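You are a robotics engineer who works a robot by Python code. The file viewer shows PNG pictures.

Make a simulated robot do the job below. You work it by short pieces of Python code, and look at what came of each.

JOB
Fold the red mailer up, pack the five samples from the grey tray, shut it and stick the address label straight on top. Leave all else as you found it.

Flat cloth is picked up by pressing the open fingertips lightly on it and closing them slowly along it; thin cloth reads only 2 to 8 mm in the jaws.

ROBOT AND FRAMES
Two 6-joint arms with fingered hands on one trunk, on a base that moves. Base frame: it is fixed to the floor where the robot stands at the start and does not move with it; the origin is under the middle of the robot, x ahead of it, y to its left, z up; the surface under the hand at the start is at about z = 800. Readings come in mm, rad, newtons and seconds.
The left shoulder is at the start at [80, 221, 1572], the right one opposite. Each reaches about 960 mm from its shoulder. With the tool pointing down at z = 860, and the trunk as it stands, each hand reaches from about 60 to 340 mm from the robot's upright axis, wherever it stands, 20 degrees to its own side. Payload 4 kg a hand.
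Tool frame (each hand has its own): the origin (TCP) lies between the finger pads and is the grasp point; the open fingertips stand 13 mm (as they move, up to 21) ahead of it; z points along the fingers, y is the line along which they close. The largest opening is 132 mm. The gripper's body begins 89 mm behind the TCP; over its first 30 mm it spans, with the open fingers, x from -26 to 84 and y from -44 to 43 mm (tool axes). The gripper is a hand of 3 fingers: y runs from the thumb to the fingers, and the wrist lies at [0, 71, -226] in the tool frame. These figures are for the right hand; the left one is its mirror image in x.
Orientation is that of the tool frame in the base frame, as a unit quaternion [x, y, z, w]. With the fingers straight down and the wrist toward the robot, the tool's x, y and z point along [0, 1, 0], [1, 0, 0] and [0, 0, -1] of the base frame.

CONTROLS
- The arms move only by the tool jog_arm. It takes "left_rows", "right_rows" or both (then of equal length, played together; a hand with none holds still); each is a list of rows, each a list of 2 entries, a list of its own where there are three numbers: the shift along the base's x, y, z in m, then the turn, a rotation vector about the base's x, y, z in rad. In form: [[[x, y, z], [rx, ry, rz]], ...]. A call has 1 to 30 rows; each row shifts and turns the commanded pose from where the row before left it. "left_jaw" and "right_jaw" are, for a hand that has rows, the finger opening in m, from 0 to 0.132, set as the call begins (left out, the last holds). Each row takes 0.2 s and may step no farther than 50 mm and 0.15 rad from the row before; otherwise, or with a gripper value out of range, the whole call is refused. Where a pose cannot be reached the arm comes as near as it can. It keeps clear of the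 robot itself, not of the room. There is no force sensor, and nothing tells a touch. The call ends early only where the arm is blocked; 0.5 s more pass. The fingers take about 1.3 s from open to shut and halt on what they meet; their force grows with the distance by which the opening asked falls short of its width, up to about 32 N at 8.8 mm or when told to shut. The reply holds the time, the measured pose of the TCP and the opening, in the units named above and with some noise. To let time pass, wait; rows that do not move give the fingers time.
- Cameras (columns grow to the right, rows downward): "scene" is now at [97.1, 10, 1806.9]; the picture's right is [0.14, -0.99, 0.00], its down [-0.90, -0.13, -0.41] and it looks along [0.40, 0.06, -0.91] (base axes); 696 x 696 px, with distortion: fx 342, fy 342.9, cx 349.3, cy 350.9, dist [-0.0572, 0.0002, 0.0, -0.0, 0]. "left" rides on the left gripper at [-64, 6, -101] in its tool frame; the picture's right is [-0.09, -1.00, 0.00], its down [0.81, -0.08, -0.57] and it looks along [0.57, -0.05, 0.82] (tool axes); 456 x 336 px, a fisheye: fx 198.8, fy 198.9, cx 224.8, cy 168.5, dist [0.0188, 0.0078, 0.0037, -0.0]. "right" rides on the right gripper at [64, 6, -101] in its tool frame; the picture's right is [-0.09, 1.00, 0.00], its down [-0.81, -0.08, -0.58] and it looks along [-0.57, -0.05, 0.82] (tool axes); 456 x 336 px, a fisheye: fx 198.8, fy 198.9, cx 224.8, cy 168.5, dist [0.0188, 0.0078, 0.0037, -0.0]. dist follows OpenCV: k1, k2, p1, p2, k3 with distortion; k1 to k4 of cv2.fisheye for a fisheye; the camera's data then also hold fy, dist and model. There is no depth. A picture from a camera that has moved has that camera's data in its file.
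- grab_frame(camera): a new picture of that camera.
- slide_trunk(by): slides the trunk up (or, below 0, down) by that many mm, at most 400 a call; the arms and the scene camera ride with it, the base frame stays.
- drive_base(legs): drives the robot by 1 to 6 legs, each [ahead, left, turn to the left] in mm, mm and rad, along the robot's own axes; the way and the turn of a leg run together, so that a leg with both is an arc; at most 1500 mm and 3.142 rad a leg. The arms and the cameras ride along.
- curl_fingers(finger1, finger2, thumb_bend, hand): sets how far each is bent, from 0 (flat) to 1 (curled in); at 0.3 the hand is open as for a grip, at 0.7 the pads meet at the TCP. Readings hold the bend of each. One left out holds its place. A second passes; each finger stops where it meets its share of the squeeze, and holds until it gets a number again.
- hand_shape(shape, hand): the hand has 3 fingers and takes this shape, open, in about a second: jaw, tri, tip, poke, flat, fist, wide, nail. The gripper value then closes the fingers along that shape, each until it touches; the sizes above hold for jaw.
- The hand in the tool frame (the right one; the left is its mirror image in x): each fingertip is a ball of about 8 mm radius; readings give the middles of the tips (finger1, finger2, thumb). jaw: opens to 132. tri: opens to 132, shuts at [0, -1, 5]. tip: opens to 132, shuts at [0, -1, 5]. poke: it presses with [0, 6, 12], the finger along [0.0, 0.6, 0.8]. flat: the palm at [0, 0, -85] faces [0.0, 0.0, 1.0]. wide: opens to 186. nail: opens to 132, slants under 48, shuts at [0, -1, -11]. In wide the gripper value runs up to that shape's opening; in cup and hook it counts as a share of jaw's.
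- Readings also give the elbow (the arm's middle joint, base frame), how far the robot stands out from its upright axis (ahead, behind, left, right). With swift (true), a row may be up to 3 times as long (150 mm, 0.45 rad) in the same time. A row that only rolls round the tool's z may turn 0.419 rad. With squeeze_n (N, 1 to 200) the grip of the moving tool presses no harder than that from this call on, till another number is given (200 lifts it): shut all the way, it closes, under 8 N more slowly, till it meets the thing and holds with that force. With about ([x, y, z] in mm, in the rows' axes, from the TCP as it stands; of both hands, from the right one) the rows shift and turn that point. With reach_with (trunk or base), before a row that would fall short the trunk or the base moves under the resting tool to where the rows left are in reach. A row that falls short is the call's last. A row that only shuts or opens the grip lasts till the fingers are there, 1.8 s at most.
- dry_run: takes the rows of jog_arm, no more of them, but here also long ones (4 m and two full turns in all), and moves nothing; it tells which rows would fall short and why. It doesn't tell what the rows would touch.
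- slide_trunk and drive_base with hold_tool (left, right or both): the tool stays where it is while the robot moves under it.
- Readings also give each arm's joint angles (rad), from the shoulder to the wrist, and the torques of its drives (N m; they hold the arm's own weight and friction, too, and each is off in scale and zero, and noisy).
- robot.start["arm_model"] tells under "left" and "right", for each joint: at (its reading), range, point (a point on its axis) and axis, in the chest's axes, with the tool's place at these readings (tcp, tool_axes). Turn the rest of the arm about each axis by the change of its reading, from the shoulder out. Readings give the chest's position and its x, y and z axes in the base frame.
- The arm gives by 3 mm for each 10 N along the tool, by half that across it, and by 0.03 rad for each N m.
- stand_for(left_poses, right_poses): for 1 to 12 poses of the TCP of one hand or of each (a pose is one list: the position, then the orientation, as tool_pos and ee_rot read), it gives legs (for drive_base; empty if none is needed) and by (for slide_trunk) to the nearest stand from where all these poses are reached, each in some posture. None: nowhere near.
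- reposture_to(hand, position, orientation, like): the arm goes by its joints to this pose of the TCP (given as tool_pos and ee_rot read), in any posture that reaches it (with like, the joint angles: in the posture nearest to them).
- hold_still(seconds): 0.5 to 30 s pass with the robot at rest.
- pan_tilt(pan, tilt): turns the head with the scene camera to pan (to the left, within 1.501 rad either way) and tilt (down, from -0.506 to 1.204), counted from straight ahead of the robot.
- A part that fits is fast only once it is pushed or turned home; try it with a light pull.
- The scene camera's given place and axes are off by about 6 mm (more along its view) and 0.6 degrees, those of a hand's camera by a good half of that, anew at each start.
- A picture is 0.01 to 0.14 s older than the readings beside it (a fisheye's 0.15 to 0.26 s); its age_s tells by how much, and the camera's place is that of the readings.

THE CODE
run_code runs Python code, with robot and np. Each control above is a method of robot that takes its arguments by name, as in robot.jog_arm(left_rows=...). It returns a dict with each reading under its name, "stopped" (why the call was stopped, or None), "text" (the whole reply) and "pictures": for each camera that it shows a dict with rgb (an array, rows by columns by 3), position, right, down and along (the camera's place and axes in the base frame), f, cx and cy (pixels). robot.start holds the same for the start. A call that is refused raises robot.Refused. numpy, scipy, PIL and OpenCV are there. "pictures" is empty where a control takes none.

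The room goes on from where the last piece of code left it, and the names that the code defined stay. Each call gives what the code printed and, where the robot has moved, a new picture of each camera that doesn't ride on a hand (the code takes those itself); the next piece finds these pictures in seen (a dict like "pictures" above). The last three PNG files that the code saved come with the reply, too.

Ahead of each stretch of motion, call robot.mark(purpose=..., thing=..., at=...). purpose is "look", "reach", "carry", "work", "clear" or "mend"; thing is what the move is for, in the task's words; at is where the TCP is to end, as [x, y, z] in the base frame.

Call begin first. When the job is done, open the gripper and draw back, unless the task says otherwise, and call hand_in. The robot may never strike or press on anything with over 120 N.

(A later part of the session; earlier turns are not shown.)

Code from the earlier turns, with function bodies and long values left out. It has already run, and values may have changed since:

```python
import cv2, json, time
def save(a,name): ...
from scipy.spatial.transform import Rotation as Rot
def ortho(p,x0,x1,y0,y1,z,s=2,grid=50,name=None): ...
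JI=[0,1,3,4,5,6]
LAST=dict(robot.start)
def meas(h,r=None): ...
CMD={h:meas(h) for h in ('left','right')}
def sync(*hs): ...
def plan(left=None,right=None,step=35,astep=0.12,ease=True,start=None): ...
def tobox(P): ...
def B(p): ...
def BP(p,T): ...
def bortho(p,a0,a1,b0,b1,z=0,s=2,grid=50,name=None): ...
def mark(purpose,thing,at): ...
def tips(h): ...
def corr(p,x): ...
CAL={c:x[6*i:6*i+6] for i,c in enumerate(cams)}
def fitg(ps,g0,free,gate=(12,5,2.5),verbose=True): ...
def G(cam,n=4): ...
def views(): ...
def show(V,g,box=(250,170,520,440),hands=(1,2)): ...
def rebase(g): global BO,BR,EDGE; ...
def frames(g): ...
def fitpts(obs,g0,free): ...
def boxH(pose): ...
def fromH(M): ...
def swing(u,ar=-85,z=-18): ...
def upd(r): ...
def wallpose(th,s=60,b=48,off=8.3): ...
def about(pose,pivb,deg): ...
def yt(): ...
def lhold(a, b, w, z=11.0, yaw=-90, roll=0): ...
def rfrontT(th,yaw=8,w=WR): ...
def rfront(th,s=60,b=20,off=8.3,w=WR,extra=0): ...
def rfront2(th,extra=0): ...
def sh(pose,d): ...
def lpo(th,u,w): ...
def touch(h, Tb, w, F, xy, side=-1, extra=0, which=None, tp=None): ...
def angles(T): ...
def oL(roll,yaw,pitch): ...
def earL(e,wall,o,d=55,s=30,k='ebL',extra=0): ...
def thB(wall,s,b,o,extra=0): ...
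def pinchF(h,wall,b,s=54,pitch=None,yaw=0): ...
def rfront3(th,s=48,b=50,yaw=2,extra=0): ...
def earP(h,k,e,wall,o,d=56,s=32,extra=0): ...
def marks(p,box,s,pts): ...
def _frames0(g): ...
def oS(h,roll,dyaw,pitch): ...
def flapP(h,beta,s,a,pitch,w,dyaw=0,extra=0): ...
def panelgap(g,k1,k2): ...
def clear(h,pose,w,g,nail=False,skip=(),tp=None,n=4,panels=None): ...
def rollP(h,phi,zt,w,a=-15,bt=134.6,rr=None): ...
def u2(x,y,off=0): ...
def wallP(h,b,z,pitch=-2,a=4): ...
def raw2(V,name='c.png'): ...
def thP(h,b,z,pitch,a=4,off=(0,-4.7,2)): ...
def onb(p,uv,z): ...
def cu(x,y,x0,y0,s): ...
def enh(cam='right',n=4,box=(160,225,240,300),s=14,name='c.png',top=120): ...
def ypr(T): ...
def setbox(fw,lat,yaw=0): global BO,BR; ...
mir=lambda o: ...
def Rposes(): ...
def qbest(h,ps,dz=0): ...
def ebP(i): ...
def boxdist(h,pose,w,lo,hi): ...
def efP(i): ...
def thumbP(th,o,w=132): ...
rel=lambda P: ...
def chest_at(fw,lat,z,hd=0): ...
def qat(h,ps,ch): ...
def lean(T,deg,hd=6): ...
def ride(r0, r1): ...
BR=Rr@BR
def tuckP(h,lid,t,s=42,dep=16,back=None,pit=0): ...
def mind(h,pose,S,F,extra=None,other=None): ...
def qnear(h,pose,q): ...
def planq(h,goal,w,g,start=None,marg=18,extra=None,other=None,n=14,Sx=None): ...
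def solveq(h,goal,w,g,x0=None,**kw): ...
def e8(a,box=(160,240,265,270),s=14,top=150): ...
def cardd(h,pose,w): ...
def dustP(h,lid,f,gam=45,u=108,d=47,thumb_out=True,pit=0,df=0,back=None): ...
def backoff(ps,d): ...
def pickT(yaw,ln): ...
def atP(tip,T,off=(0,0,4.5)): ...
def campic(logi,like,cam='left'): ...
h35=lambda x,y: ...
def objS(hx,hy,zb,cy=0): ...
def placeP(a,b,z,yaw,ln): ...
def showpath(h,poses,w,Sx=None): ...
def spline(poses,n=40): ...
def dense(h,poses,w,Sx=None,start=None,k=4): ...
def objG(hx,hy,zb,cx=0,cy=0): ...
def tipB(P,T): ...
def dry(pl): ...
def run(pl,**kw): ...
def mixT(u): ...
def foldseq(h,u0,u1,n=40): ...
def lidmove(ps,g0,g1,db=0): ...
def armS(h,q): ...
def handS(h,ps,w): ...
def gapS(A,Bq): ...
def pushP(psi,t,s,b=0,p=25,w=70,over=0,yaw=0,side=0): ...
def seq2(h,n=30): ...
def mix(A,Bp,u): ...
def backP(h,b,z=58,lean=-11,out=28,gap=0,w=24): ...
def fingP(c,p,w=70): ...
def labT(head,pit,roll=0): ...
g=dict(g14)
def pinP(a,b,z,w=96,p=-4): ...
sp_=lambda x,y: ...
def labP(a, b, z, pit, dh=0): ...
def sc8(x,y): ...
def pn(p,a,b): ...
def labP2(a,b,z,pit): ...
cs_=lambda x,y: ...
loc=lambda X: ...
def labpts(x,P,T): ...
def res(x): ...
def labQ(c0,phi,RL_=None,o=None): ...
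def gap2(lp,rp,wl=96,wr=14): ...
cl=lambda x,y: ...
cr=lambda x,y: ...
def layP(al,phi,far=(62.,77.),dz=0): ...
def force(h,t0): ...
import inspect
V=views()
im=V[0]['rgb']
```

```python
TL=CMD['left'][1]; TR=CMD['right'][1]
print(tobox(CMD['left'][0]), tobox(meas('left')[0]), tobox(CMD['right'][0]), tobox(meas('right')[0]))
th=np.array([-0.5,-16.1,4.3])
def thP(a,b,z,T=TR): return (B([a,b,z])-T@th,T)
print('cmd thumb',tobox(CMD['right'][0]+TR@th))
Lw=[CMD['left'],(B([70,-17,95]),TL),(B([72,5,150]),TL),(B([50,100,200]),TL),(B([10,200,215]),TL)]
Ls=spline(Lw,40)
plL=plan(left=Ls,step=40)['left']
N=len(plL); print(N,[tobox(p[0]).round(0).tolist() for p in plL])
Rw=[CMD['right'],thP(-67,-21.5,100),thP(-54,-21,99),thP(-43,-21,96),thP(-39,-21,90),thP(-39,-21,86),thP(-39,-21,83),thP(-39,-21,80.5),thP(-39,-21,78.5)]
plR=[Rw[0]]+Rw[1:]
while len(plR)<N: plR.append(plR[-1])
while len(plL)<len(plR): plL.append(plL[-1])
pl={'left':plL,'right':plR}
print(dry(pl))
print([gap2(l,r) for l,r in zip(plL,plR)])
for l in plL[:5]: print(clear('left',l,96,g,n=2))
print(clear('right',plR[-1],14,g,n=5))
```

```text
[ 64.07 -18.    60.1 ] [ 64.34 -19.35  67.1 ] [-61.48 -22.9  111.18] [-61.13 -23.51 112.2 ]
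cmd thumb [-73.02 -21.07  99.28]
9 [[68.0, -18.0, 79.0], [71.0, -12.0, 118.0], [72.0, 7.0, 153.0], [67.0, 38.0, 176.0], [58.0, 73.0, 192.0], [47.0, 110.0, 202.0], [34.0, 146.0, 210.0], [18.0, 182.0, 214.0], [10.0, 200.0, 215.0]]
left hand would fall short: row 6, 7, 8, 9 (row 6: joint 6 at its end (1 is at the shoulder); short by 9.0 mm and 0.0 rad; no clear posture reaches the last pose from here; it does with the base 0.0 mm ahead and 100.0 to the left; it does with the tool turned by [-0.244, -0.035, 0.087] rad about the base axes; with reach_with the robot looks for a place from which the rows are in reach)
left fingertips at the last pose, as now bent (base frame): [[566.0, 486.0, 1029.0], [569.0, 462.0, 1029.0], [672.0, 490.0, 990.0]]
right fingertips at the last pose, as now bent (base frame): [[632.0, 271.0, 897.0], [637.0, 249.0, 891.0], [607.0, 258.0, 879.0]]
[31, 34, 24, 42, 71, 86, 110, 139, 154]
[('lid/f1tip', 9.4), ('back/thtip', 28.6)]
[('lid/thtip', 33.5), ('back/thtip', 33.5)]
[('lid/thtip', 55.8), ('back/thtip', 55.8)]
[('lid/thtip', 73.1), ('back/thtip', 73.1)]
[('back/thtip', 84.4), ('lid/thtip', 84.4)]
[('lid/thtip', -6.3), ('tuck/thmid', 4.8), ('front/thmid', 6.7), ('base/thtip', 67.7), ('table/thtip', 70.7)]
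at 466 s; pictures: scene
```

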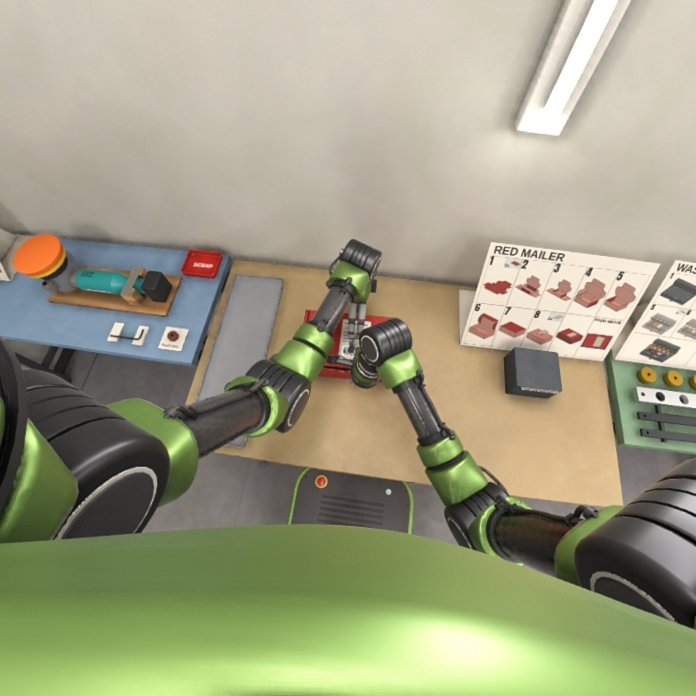

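```python
def pitchT(T,deg): return Rot.from_rotvec(BR[:,1]*np.radians(deg)).as_matrix()@T
print((BR.T@pitchT(TL,-20)).round(2)); print((BR.T@pitchT(TR,14)).round(2))
Lw=[CMD['left'],(B([70,-17,95]),TL),(B([74,5,148]),pitchT(TL,-6)),(B([60,100,190]),pitchT(TL,-22)),(B([25,205,200]),pitchT(TL,-36))]
plL=plan(left=spline(Lw,40),step=40)['left']
N=len(plL); print(N,[tobox(p[0]).round(0).tolist() for p in plL])
T2=pitchT(TR,13)
Rw=[CMD['right'],thP(-68,-21.3,100,pitchT(TR,1)),thP(-57,-21,99.5,pitchT(TR,4)),thP(-46,-21,97,pitchT(TR,9)),thP(-40,-21,91,T2),thP(-39,-21,86,T2),thP(-39,-21,83,T2),thP(-39,-21,80.5,T2),thP(-39,-21,78.5,T2)]
plR=list(Rw)
while len(plR)<N: plR.append(plR[-1])
while len(plL)<len(plR): plL.append(plL[-1])
pl={'left':plL,'right':plR}
print(dry(pl))
print([gap2(l,r) for l,r in zip(plL,plR)])
for l in plL[:5]: print(clear('left',l,96,g,n=2))
for r in plR: print(clear('right',r,14,g,n=3))
```

```text
[[ 0.   -1.   -0.02]
 [-1.    0.    0.  ]
 [ 0.    0.02 -1.  ]]
[[ 0.01  0.95  0.3 ]
 [ 0.97 -0.08  0.24]
 [ 0.25  0.29 -0.92]]
9 [[68.0, -18.0, 79.0], [71.0, -12.0, 117.0], [74.0, 8.0, 151.0], [72.0, 40.0, 172.0], [65.0, 76.0, 185.0], [57.0, 113.0, 192.0], [46.0, 151.0, 197.0], [32.0, 187.0, 200.0], [25.0, 205.0, 200.0]]
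left hand would fall short: row 7, 8, 9 (row 7: joint 6 at its end (1 is at the shoulder); short by 36.0 mm and 0.087 rad; another posture of the arm reaches the last pose; with reach_with the robot looks for a place from which the rows are in reach)
left fingertips at the last pose, as now bent (base frame): [[581.0, 493.0, 980.0], [585.0, 470.0, 980.0], [690.0, 498.0, 1010.0]]
right fingertips at the last pose, as now bent (base frame): [[635.0, 272.0, 891.0], [639.0, 249.0, 885.0], [607.0, 258.0, 879.0]]
[31, 32, 24, 38, 47, 70, 100, 133, 150]
[('lid/f1tip', 9.2), ('back/thtip', 28.4)]
[('lid/thtip', 34.7), ('back/thtip', 34.7)]
[('back/thtip', 62.0), ('lid/thtip', 62.0)]
[('back/thtip', 83.6), ('lid/thtip', 83.6)]
[('lid/f1tip', 97.0), ('back/thtip', 98.1)]
[('lid/thtip', 15.1), ('tuck/thtip', 15.3), ('front/thtip', 16.9)]
[('lid/thtip', 15.7), ('tuck/thtip', 17.0), ('front/thtip', 19.0)]
[('lid/thtip', 15.0), ('tuck/thtip', 20.3), ('front/thmid', 22.8)]
[('lid/thtip', 12.3), ('tuck/thmid', 23.4), ('front/thmid', 26.8)]
[('lid/thtip', 6.1), ('tuck/thmid', 22.2), ('front/thmid', 26.4)]
[('lid/thtip', 1.1), ('tuck/thmid', 18.4), ('front/thmid', 22.6)]
[('lid/thtip', -1.9), ('tuck/thmid', 15.7), ('front/thmid', 19.8)]
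[('lid/thtip', -4.4), ('tuck/thmid', 13.4), ('front/thmid', 17.6)]
[('lid/thtip', -6.4), ('tuck/thmid', 11.6), ('front/thmid', 15.8)]
at 466 s; pictures: scene
```

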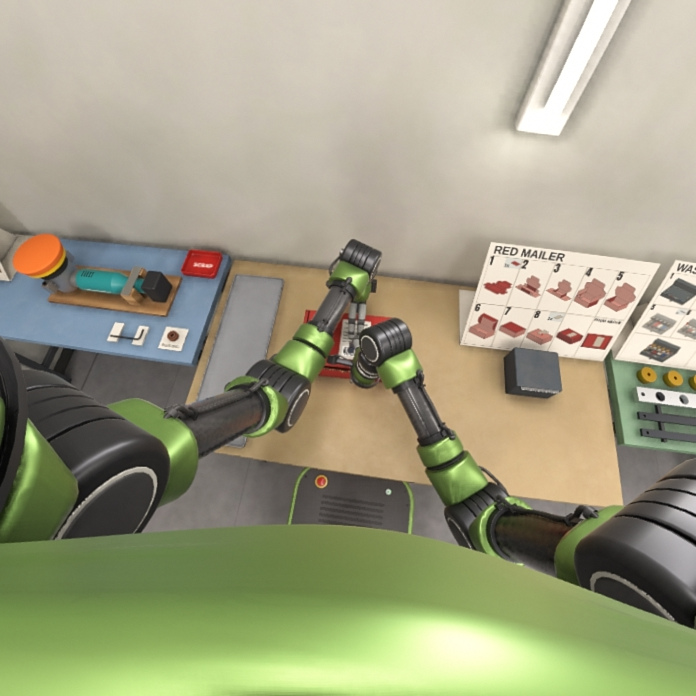

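```python
def yawT(T,deg): return Rot.from_rotvec([0,0,np.radians(deg)]).as_matrix()@T
Lw=[CMD['left'],(B([70,-17,95]),TL),(B([74,5,148]),yawT(pitchT(TL,-5),4)),(B([60,100,190]),yawT(pitchT(TL,-15),18)),(B([25,205,200]),yawT(pitchT(TL,-24),34))]
plL=plan(left=spline(Lw,40),step=40)['left']
N=len(plL); print(N,[tobox(p[0]).round(0).tolist() for p in plL])
plR=list(Rw)
while len(plR)<N: plR.append(plR[-1])
while len(plL)<len(plR): plL.append(plL[-1])
pl={'left':plL,'right':plR}
print(dry(pl))
print([gap2(l,r) for l,r in zip(plL,plR)])
for l in plL: print(clear('left',l,96,g,n=2))
```

```text
9 [[68.0, -18.0, 79.0], [71.0, -12.0, 117.0], [74.0, 8.0, 151.0], [72.0, 40.0, 172.0], [65.0, 76.0, 185.0], [57.0, 113.0, 192.0], [46.0, 151.0, 197.0], [32.0, 187.0, 200.0], [25.0, 205.0, 200.0]]
every row is in reach
left fingertips at the last pose, as now bent (base frame): [[586.0, 461.0, 991.0], [602.0, 443.0, 991.0], [677.0, 528.0, 998.0]]
right fingertips at the last pose, as now bent (base frame): [[635.0, 272.0, 891.0], [639.0, 249.0, 885.0], [607.0, 258.0, 879.0]]
[31, 32, 23, 32, 48, 62, 83, 108, 121]
[('lid/f1tip', 9.2), ('back/thtip', 28.4)]
[('lid/thtip', 34.6), ('back/thtip', 34.6)]
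[('back/thtip', 60.8), ('lid/thtip', 60.8)]
[('lid/thtip', 80.1), ('back/thtip', 80.1)]
[('back/thtip', 92.0), ('lid/thtip', 92.0)]
[('back/thtip', 100.0), ('lid/thtip', 101.0)]
[('inL/f2tip', 107.8), ('stripL/f2tip', 107.8)]
[('stripL/f2tip', 109.6), ('outL/f2tip', 109.6)]
[('stripL/f2tip', 112.7), ('outL/f2tip', 112.7)]
at 466 s; pictures: scene
```

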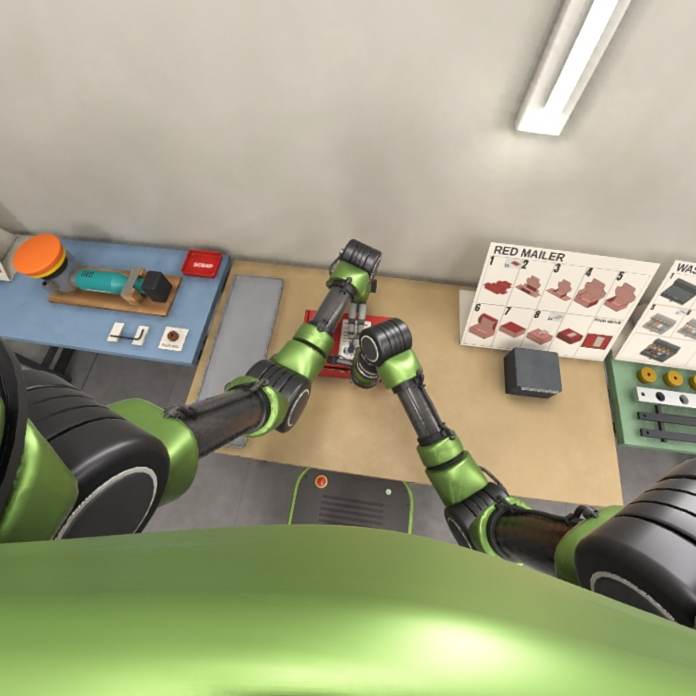

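```python
t0R=np.array(LAST['right_joint torques'])[JI]
mark('work','address label',plR[-1][0])
run(pl)
print(tips('right')); print('cmd thumb',tobox(CMD['right'][0]+CMD['right'][1]@th)); print(force('right',t0R))
print(LAST['right_bend'],LAST['right_joint torques'])
V=views(); raw2(V,'c.png')
save(cv2.resize(V[0]['rgb'][220:420,250:450],None,fx=4,fy=4,interpolation=cv2.INTER_CUBIC),'s.png')
```

```text
left box [ 23.3 202.9 198.8] err [-1.7 -2.1 -1.2] rot [-0.2 -0.1 -0.2] w 95.4 tq [-0.1   8.38  5.86 -0.54  0.21 -0.11]
right box [-26.6 -21.3  92.5] err [-1.5  1.5  5. ] rot [0.1 0.  0.2] w 14.8 tq [ 2.95 11.06  5.03 -1.01  0.67  0.31]
[[-10.6   -9.13  95.68]
 [-10.74 -33.67  89.94]
 [-38.9  -19.77  84.67]]
cmd thumb [-39.  -21.   78.5]
[ 19.6   6.4 -20.8]
[0.66, 0.66, 0.66] [2.95, 11.06, 0.16, 5.03, -1.01, 0.67, 0.31]
at 468 s; pictures: scene, c.png, s.png
```

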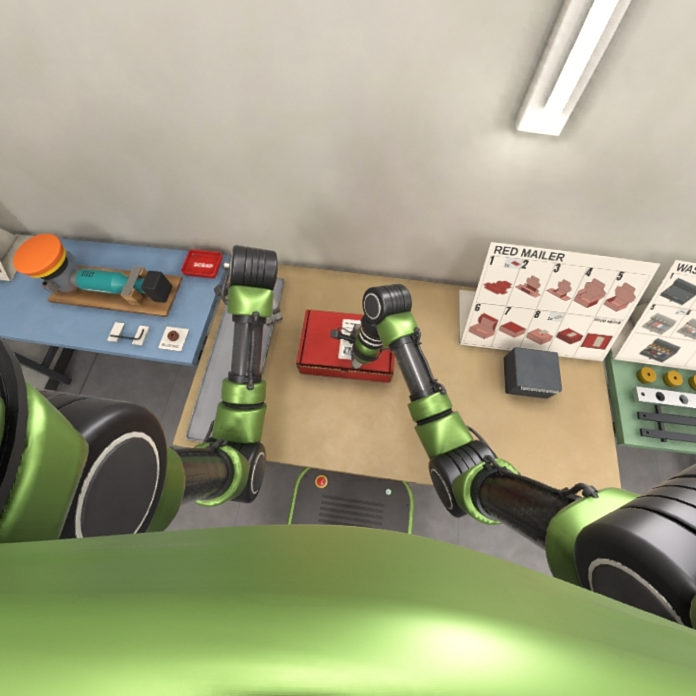

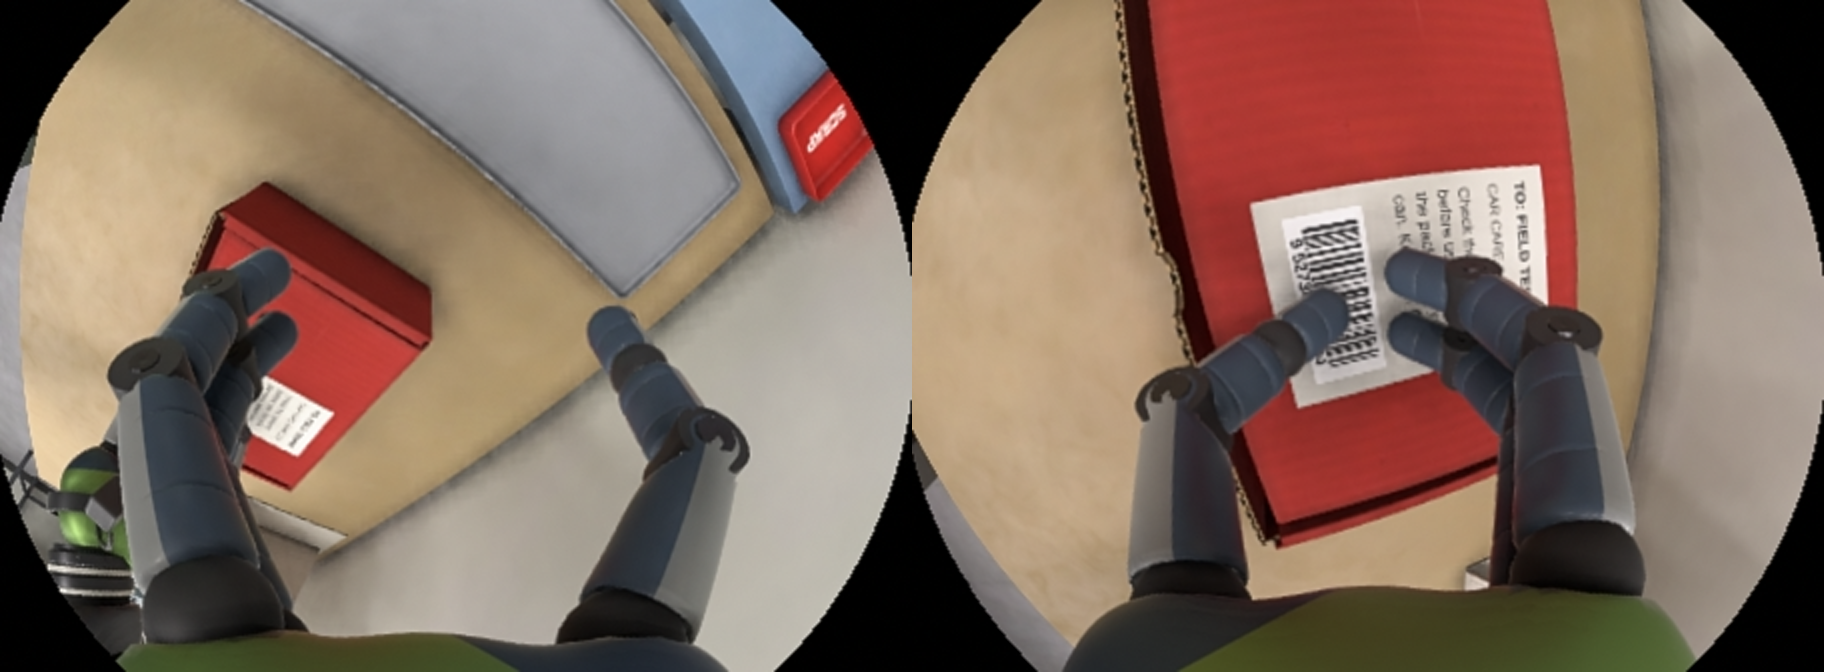

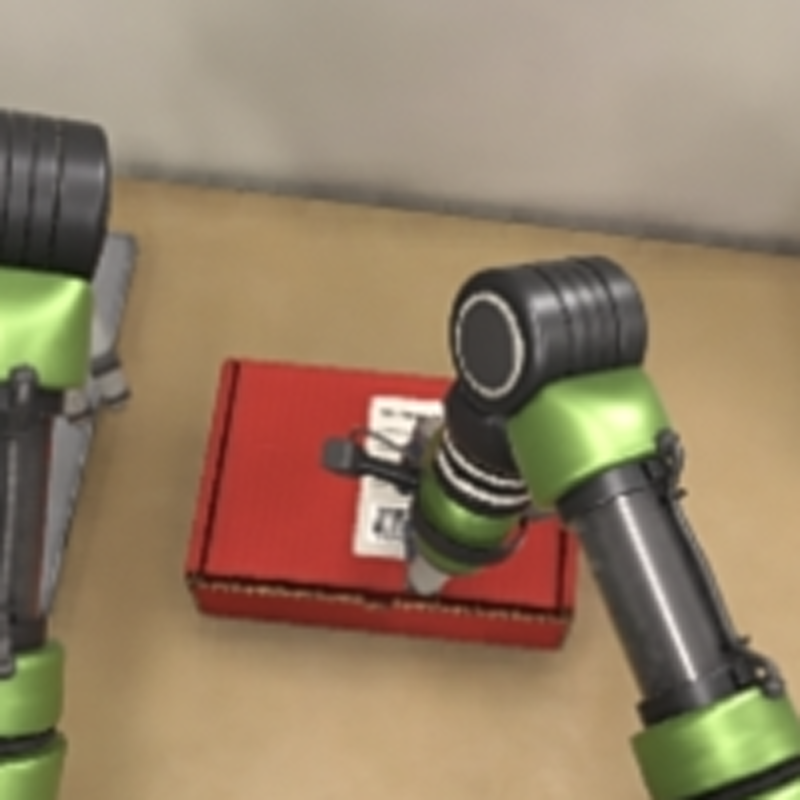

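```python
P0=tobox(CMD['right'][0]); T2=CMD['right'][1]
Rw2=[CMD['right'],(B(P0+[-2,0,22]),T2),(B(P0+[-12,-8,60]),T2),(B([-70,-110,190]),yawT(pitchT(T2,-5),-4)),(B([-110,-220,200]),yawT(pitchT(T2,-8),-10))]
plR=plan(right=spline(Rw2,40),step=38)['right']
print([tobox(p[0]).round(0).tolist() for p in plR])
txt=dry({'right':plR}); print(txt)
for r in plR: print(clear('right',r,100,g,n=1))
if txt.startswith('every row'):
    mark('clear','address label',plR[-1][0])
    ok=run({'right':plR[:2]},quiet=True)
    pmid=G('right',1)
    if ok: run({'right':plR[2:]},rj=100)
    V=views(); raw2(V,'c.png')
    save(cv2.resize(pmid['rgb'],None,fx=3,fy=3,interpolation=cv2.INTER_CUBIC),'m.png')
    save(cv2.resize(V[0]['rgb'][270:410,270:430],None,fx=6,fy=6,interpolation=cv2.INTER_CUBIC),'s.png')
```

```text
[[-27.0, -23.0, 105.0], [-34.0, -27.0, 138.0], [-46.0, -46.0, 164.0], [-57.0, -75.0, 180.0], [-69.0, -106.0, 189.0], [-81.0, -138.0, 194.0], [-93.0, -171.0, 198.0], [-104.0, -204.0, 200.0], [-110.0, -220.0, 200.0]]
right hand would fall short: row 2, 3, 4, 5, 7 (row 2: joint 5 at its end (1 is at the shoulder); short by 30.0 mm and 0.0 rad; the last pose is in reach with the trunk moved by 100.0 mm; with reach_with the robot looks for a place from which the rows are in reach)
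right fingertips at the last pose, as now bent (base frame): [[584.0, 62.0, 1006.0], [584.0, 38.0, 1000.0], [557.0, 52.0, 992.0]]
[('front/thtip', -0.7)]
[('front/thtip', 30.5)]
[('front/thtip', 56.9)]
[('front/thtip', 72.6)]
[('front/thtip', 83.3)]
[('front/thtip', 91.7)]
[('front/thtip', 105.2)]
[('front/thtip', 124.6)]
[('front/thtip', 135.8)]
at 468 s; pictures: scene
```

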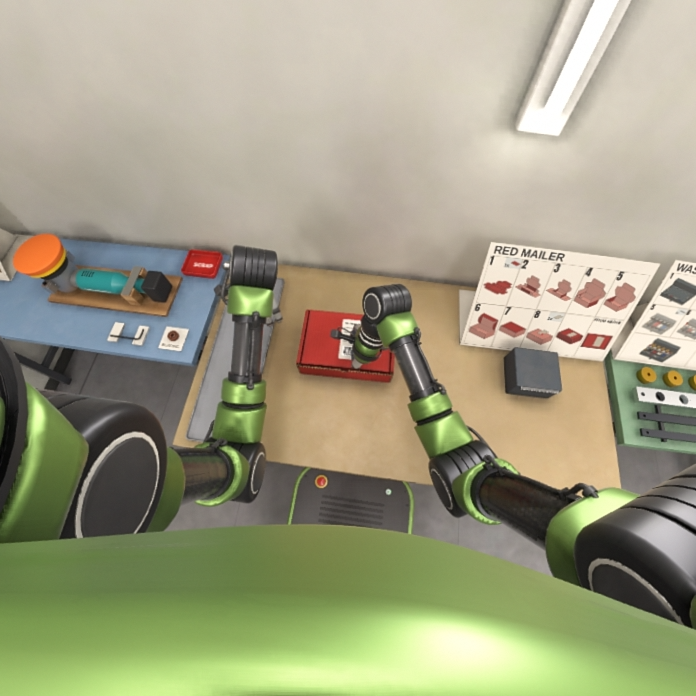

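```python
print(LAST['right_joint angles'])
Rw2=[CMD['right'],(B(P0+[-1,0,20]),pitchT(T2,-4)),(B(P0+[-8,-6,58]),pitchT(T2,-14)),(B([-66,-105,185]),yawT(pitchT(T2,-28),-2)),(B([-105,-215,195]),yawT(pitchT(T2,-33),-6))]
plR=plan(right=spline(Rw2,40),step=38)['right']
print([tobox(p[0]).round(0).tolist() for p in plR])
txt=dry({'right':plR}); print(txt)
for r in plR: print(clear('right',r,14,g,n=1),clear('right',r,100,g,n=1))
if txt.startswith('every row'):
    mark('clear','address label',plR[-1][0])
    ok=run({'right':plR[:2]},quiet=True)
    pmid=G('right',1)
    if ok: run({'right':plR[2:]},rj=100)
    V=views(); raw2(V,'c.png')
    save(cv2.resize(pmid['rgb'],None,fx=3,fy=3,interpolation=cv2.INTER_CUBIC),'m.png')
    save(cv2.resize(V[0]['rgb'][270:410,270:430],None,fx=6,fy=6,interpolation=cv2.INTER_CUBIC),'s.png')
```

```text
[-0.51, 0.15, 0.0, 1.607, 0.415, -1.97, 0.536]
[[-26.0, -23.0, 104.0], [-30.0, -25.0, 132.0], [-37.0, -34.0, 154.0], [-49.0, -62.0, 172.0], [-62.0, -94.0, 183.0], [-75.0, -128.0, 189.0], [-87.0, -163.0, 193.0], [-99.0, -197.0, 195.0], [-105.0, -215.0, 195.0]]
every row is in reach
right fingertips at the last pose, as now bent (base frame): [[583.0, 68.0, 1006.0], [588.0, 45.0, 1002.0], [566.0, 57.0, 983.0]]
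[('lid/thtip', 9.8)] [('tuck/thtip', -4.0)]
[('lid/thtip', 35.5)] [('front/thtip', 15.8)]
[('lid/thtip', 56.6)] [('front/thtip', 31.6)]
[('lid/thtip', 73.6)] [('front/thtip', 44.8)]
[('front/thtip', 83.6)] [('front/thtip', 54.2)]
[('outR/thtip', 88.0)] [('front/thtip', 61.0)]
[('outR/thtip', 98.4)] [('front/thtip', 74.4)]
[('outR/thtip', 117.4)] [('front/thtip', 97.7)]
[('outR/thtip', 129.1)] [('front/thtip', 111.4)]
right box [-104.9 -214.5  197.8] err [0.1 0.5 2.8] rot [-0.1 -0.1  0.3] w 101.5 tq [ 0.34 -2.71  8.94  0.19  0.45  0.05]
at 471 s; pictures: scene, c.png, m.png, s.png
```

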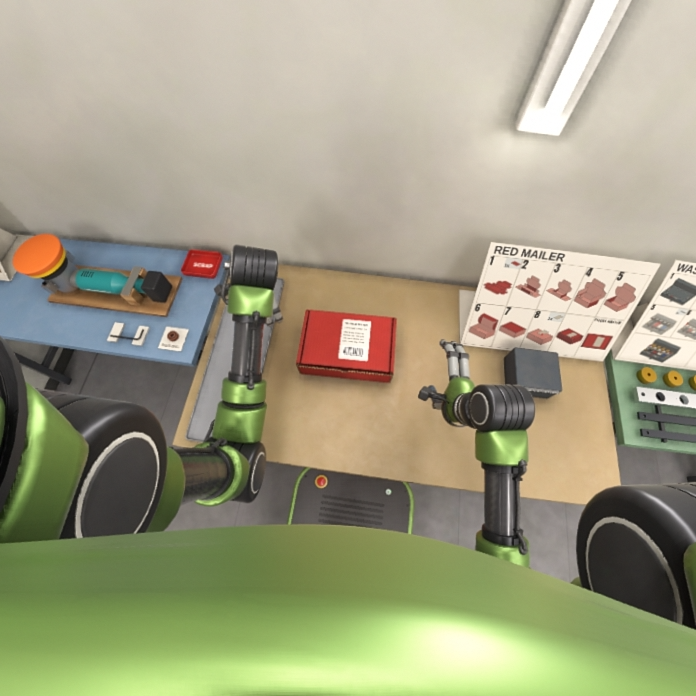

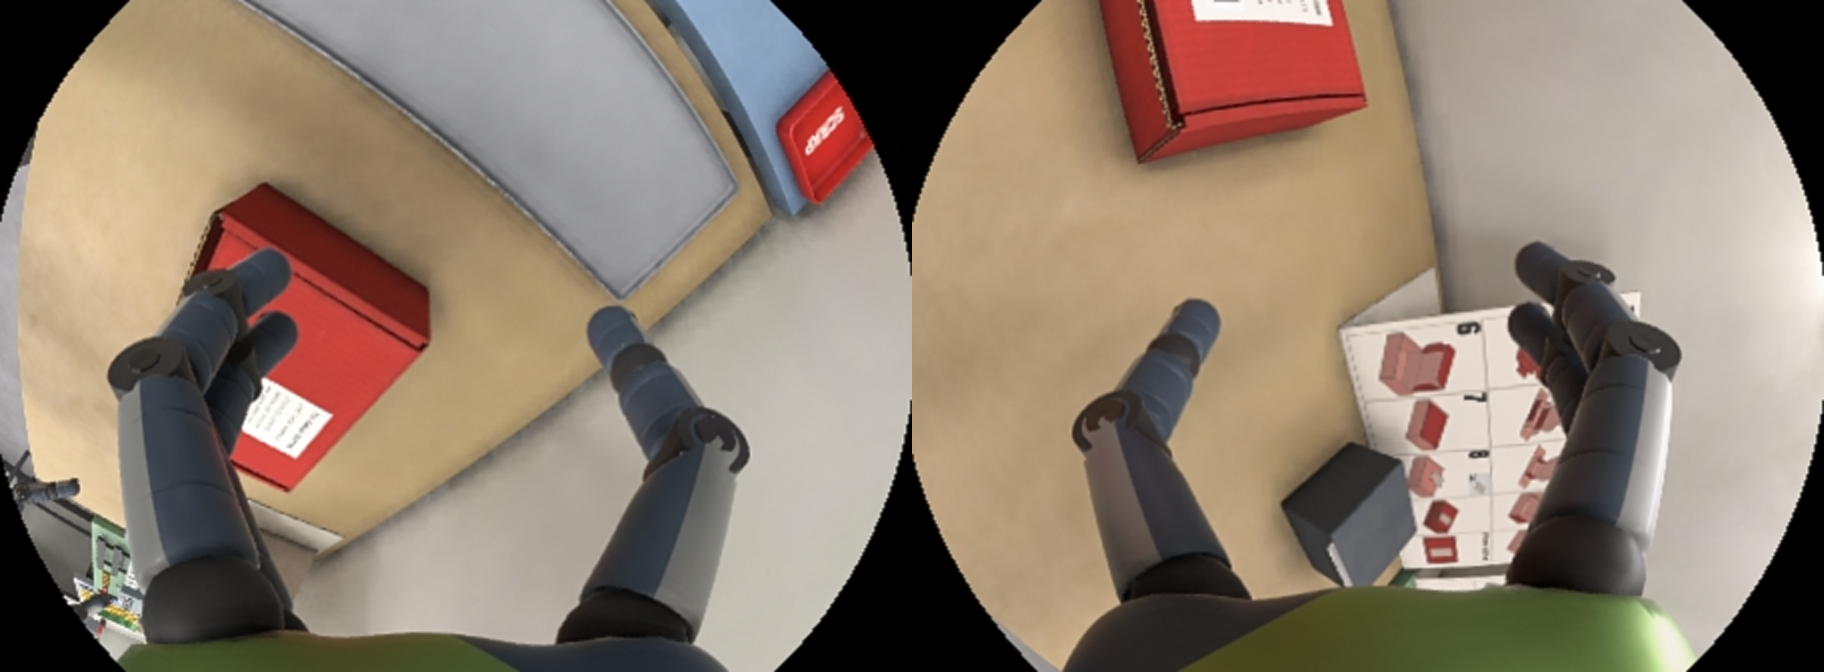

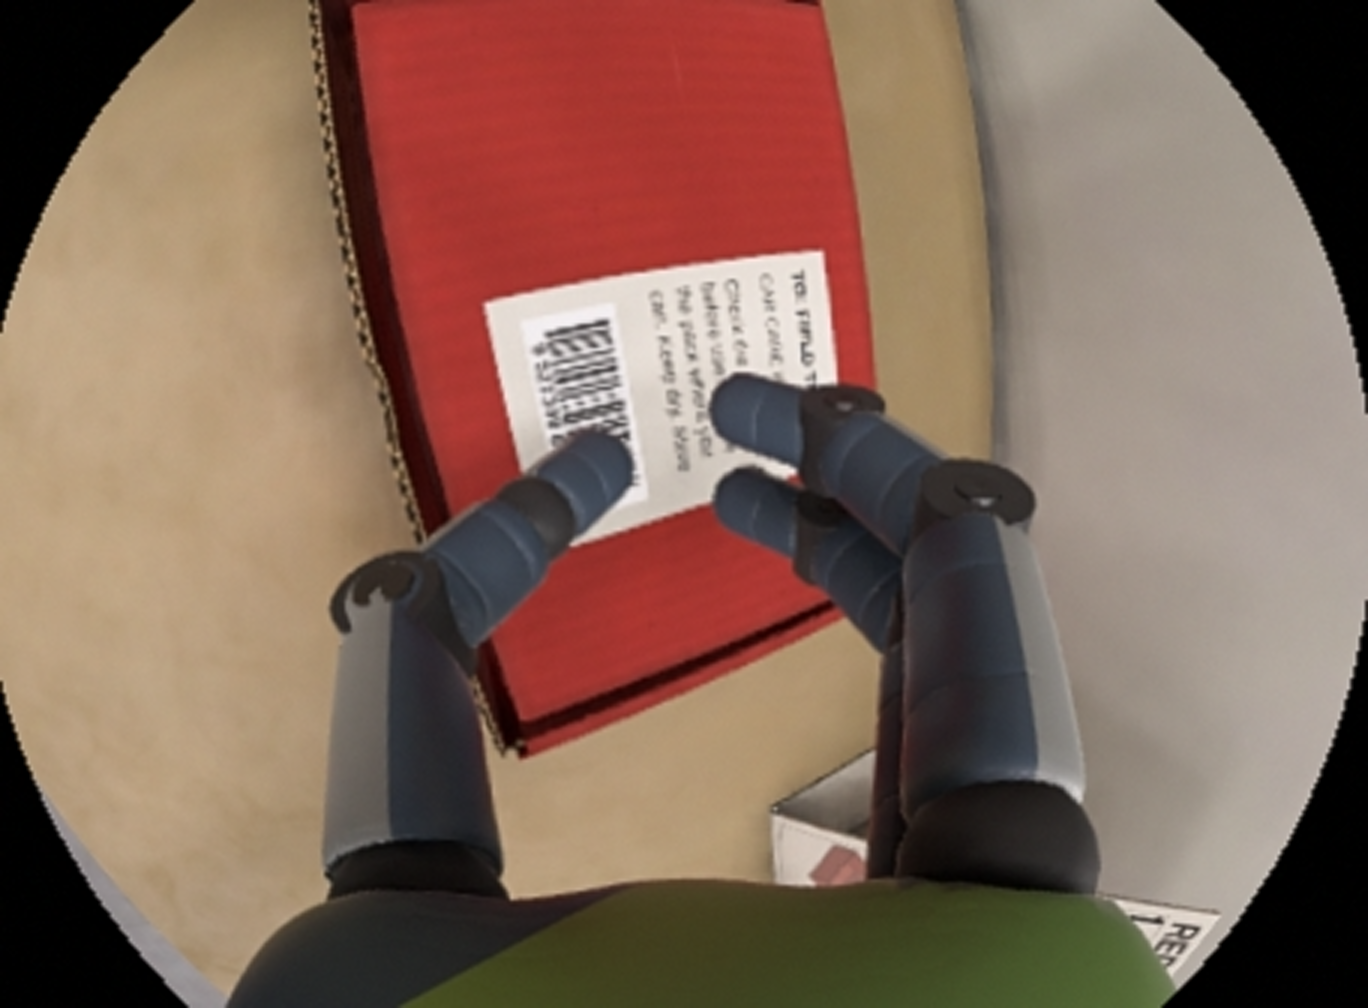

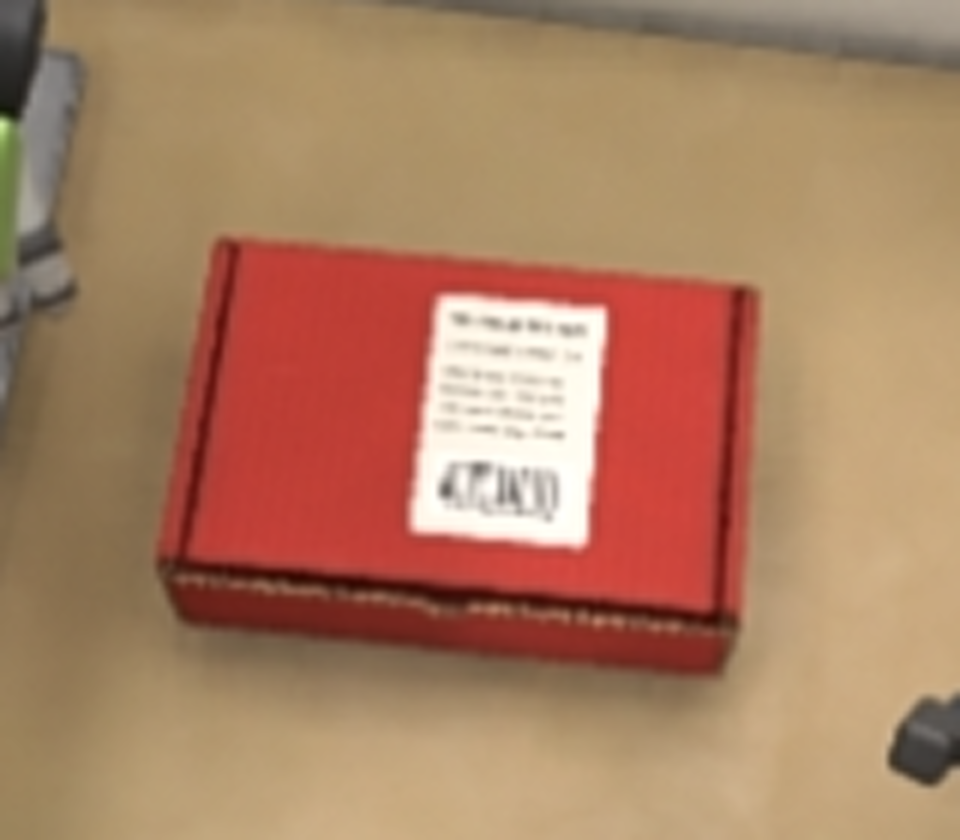

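```python
upd(robot.hold_still(seconds=3))
S=G('scene',8); Lc=G('left',4); Rc=G('right',4)
o1=bortho(S,-100,100,-150,150,z=77,s=3,grid=50)
o2=bortho(pmid,-100,100,-150,150,z=77,s=3,grid=50)
save(np.hstack([o1,o2]),'o.png')
s0=robot.start['pictures']['scene']
try: s0c=corr(s0,CAL['scene'])
except Exception as e: print(e); s0c=s0
a=ortho(s0c,250,1000,-500,800,805,0.75,100); b=ortho(S,250,1000,-500,800,805,0.75,100)
save(np.vstack([a,b]),'cmp.png')
save(cv2.resize(Rc['rgb'][0:110,60:260],None,fx=6,fy=6,interpolation=cv2.INTER_CUBIC),'r.png')
# label angle against the lid, from the scene picture
o=np.asarray(bortho(S,-100,100,-150,150,z=77,s=3,grid=0) if False else o1).astype(int)
wh=((o[...,0]>200)&(o[...,1]>190)&(o[...,2]>160)).astype(np.uint8); wh=cv2.morphologyEx(wh,cv2.MORPH_CLOSE,np.ones((9,9)))
red=((o[...,0]>110)&(o[...,1]<90)).astype(np.uint8); red=cv2.morphologyEx(red,cv2.MORPH_CLOSE,np.ones((9,9)))
for nme,m in (('label',wh),('box',red)):
    c=max(cv2.findContours(m,cv2.RETR_EXTERNAL,cv2.CHAIN_APPROX_NONE)[0],key=cv2.contourArea); r=cv2.minAreaRect(c); print(nme,np.round(np.array(r[0])/3,1),np.round(np.array(r[1])/3,1),round(r[2],2))
```

```text
label [165.6  96.9] [ 77.  117.4] 0.31
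box [145.1 109.3] [253.4 182.3] 0.38
at 474 s; pictures: scene, o.png, cmp.png, r.png
```

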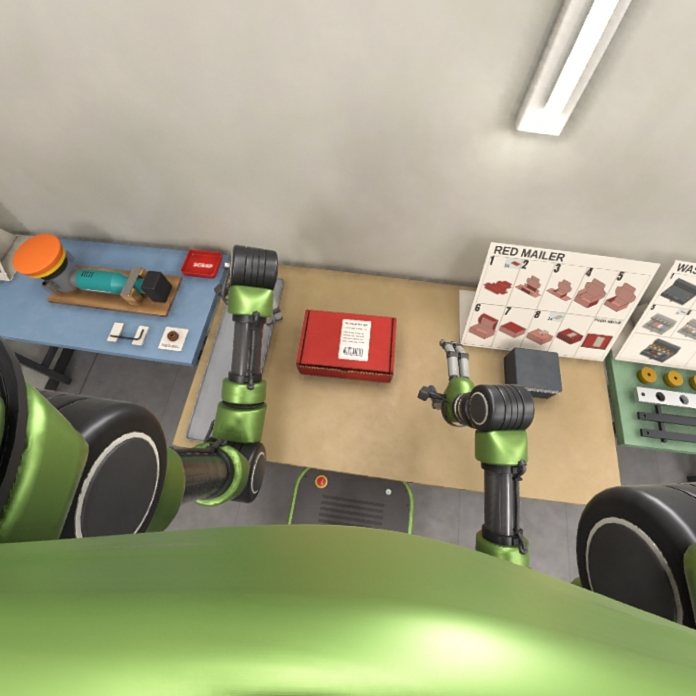

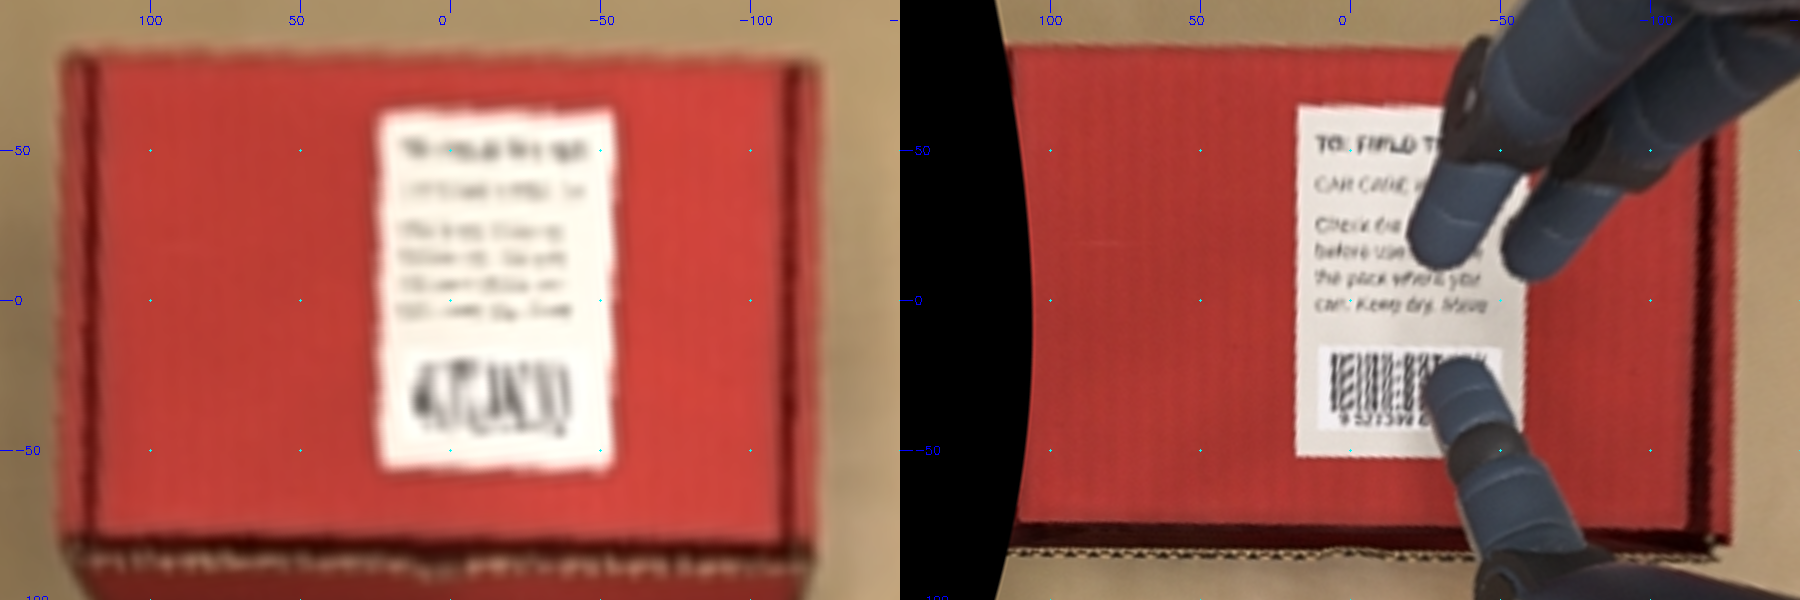

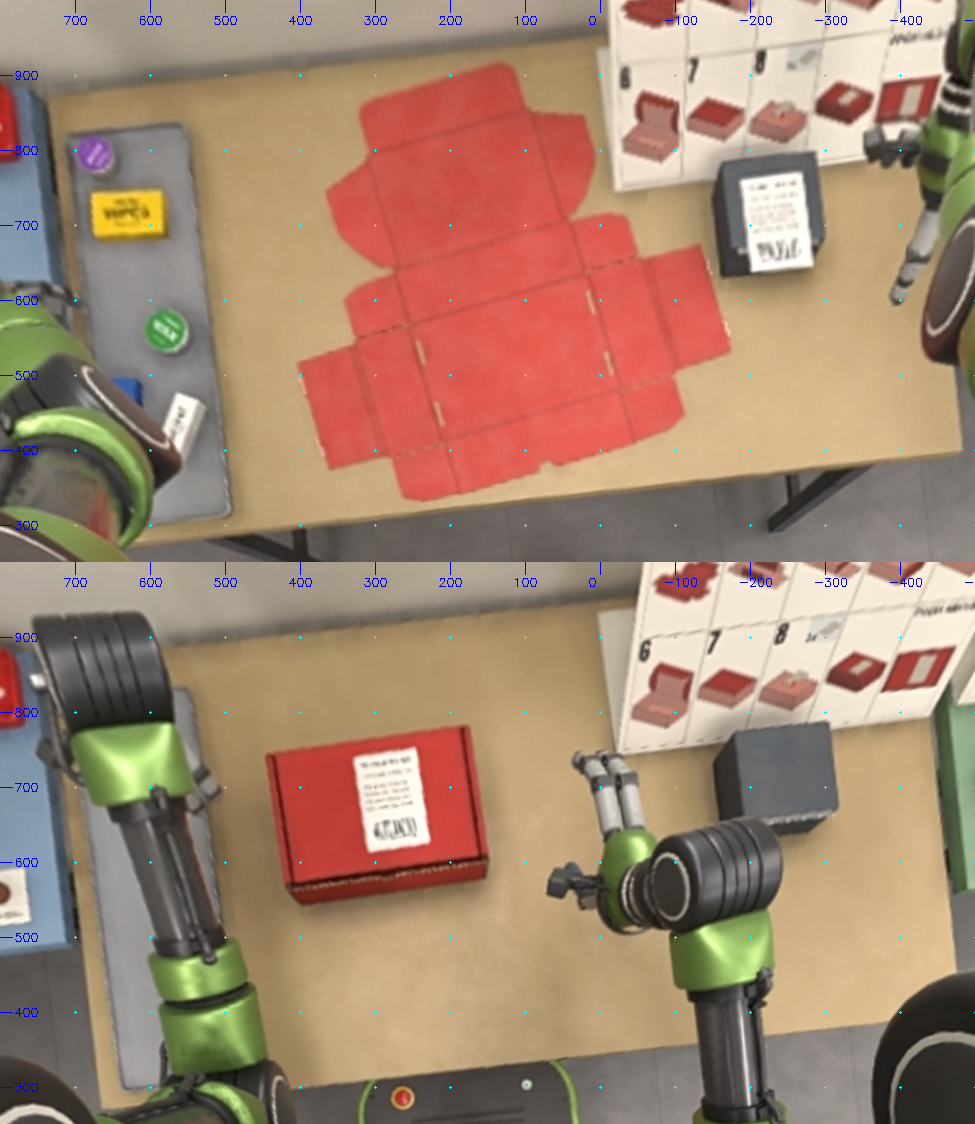

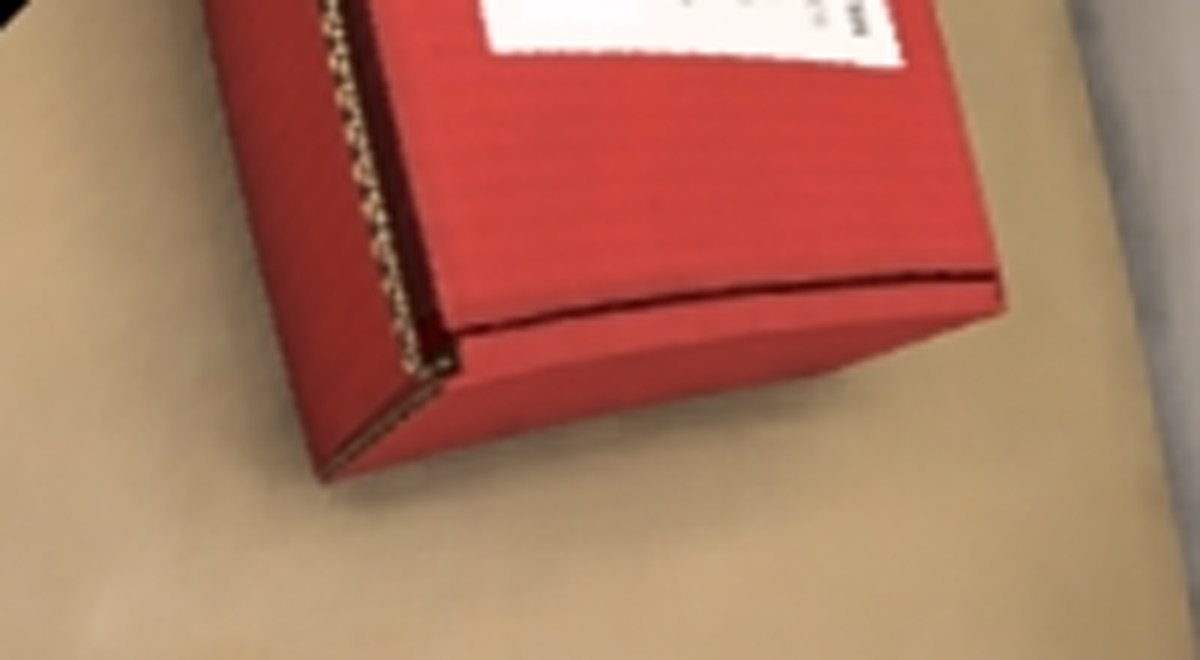

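Request:
hand_in()

```text
Handed in.
```

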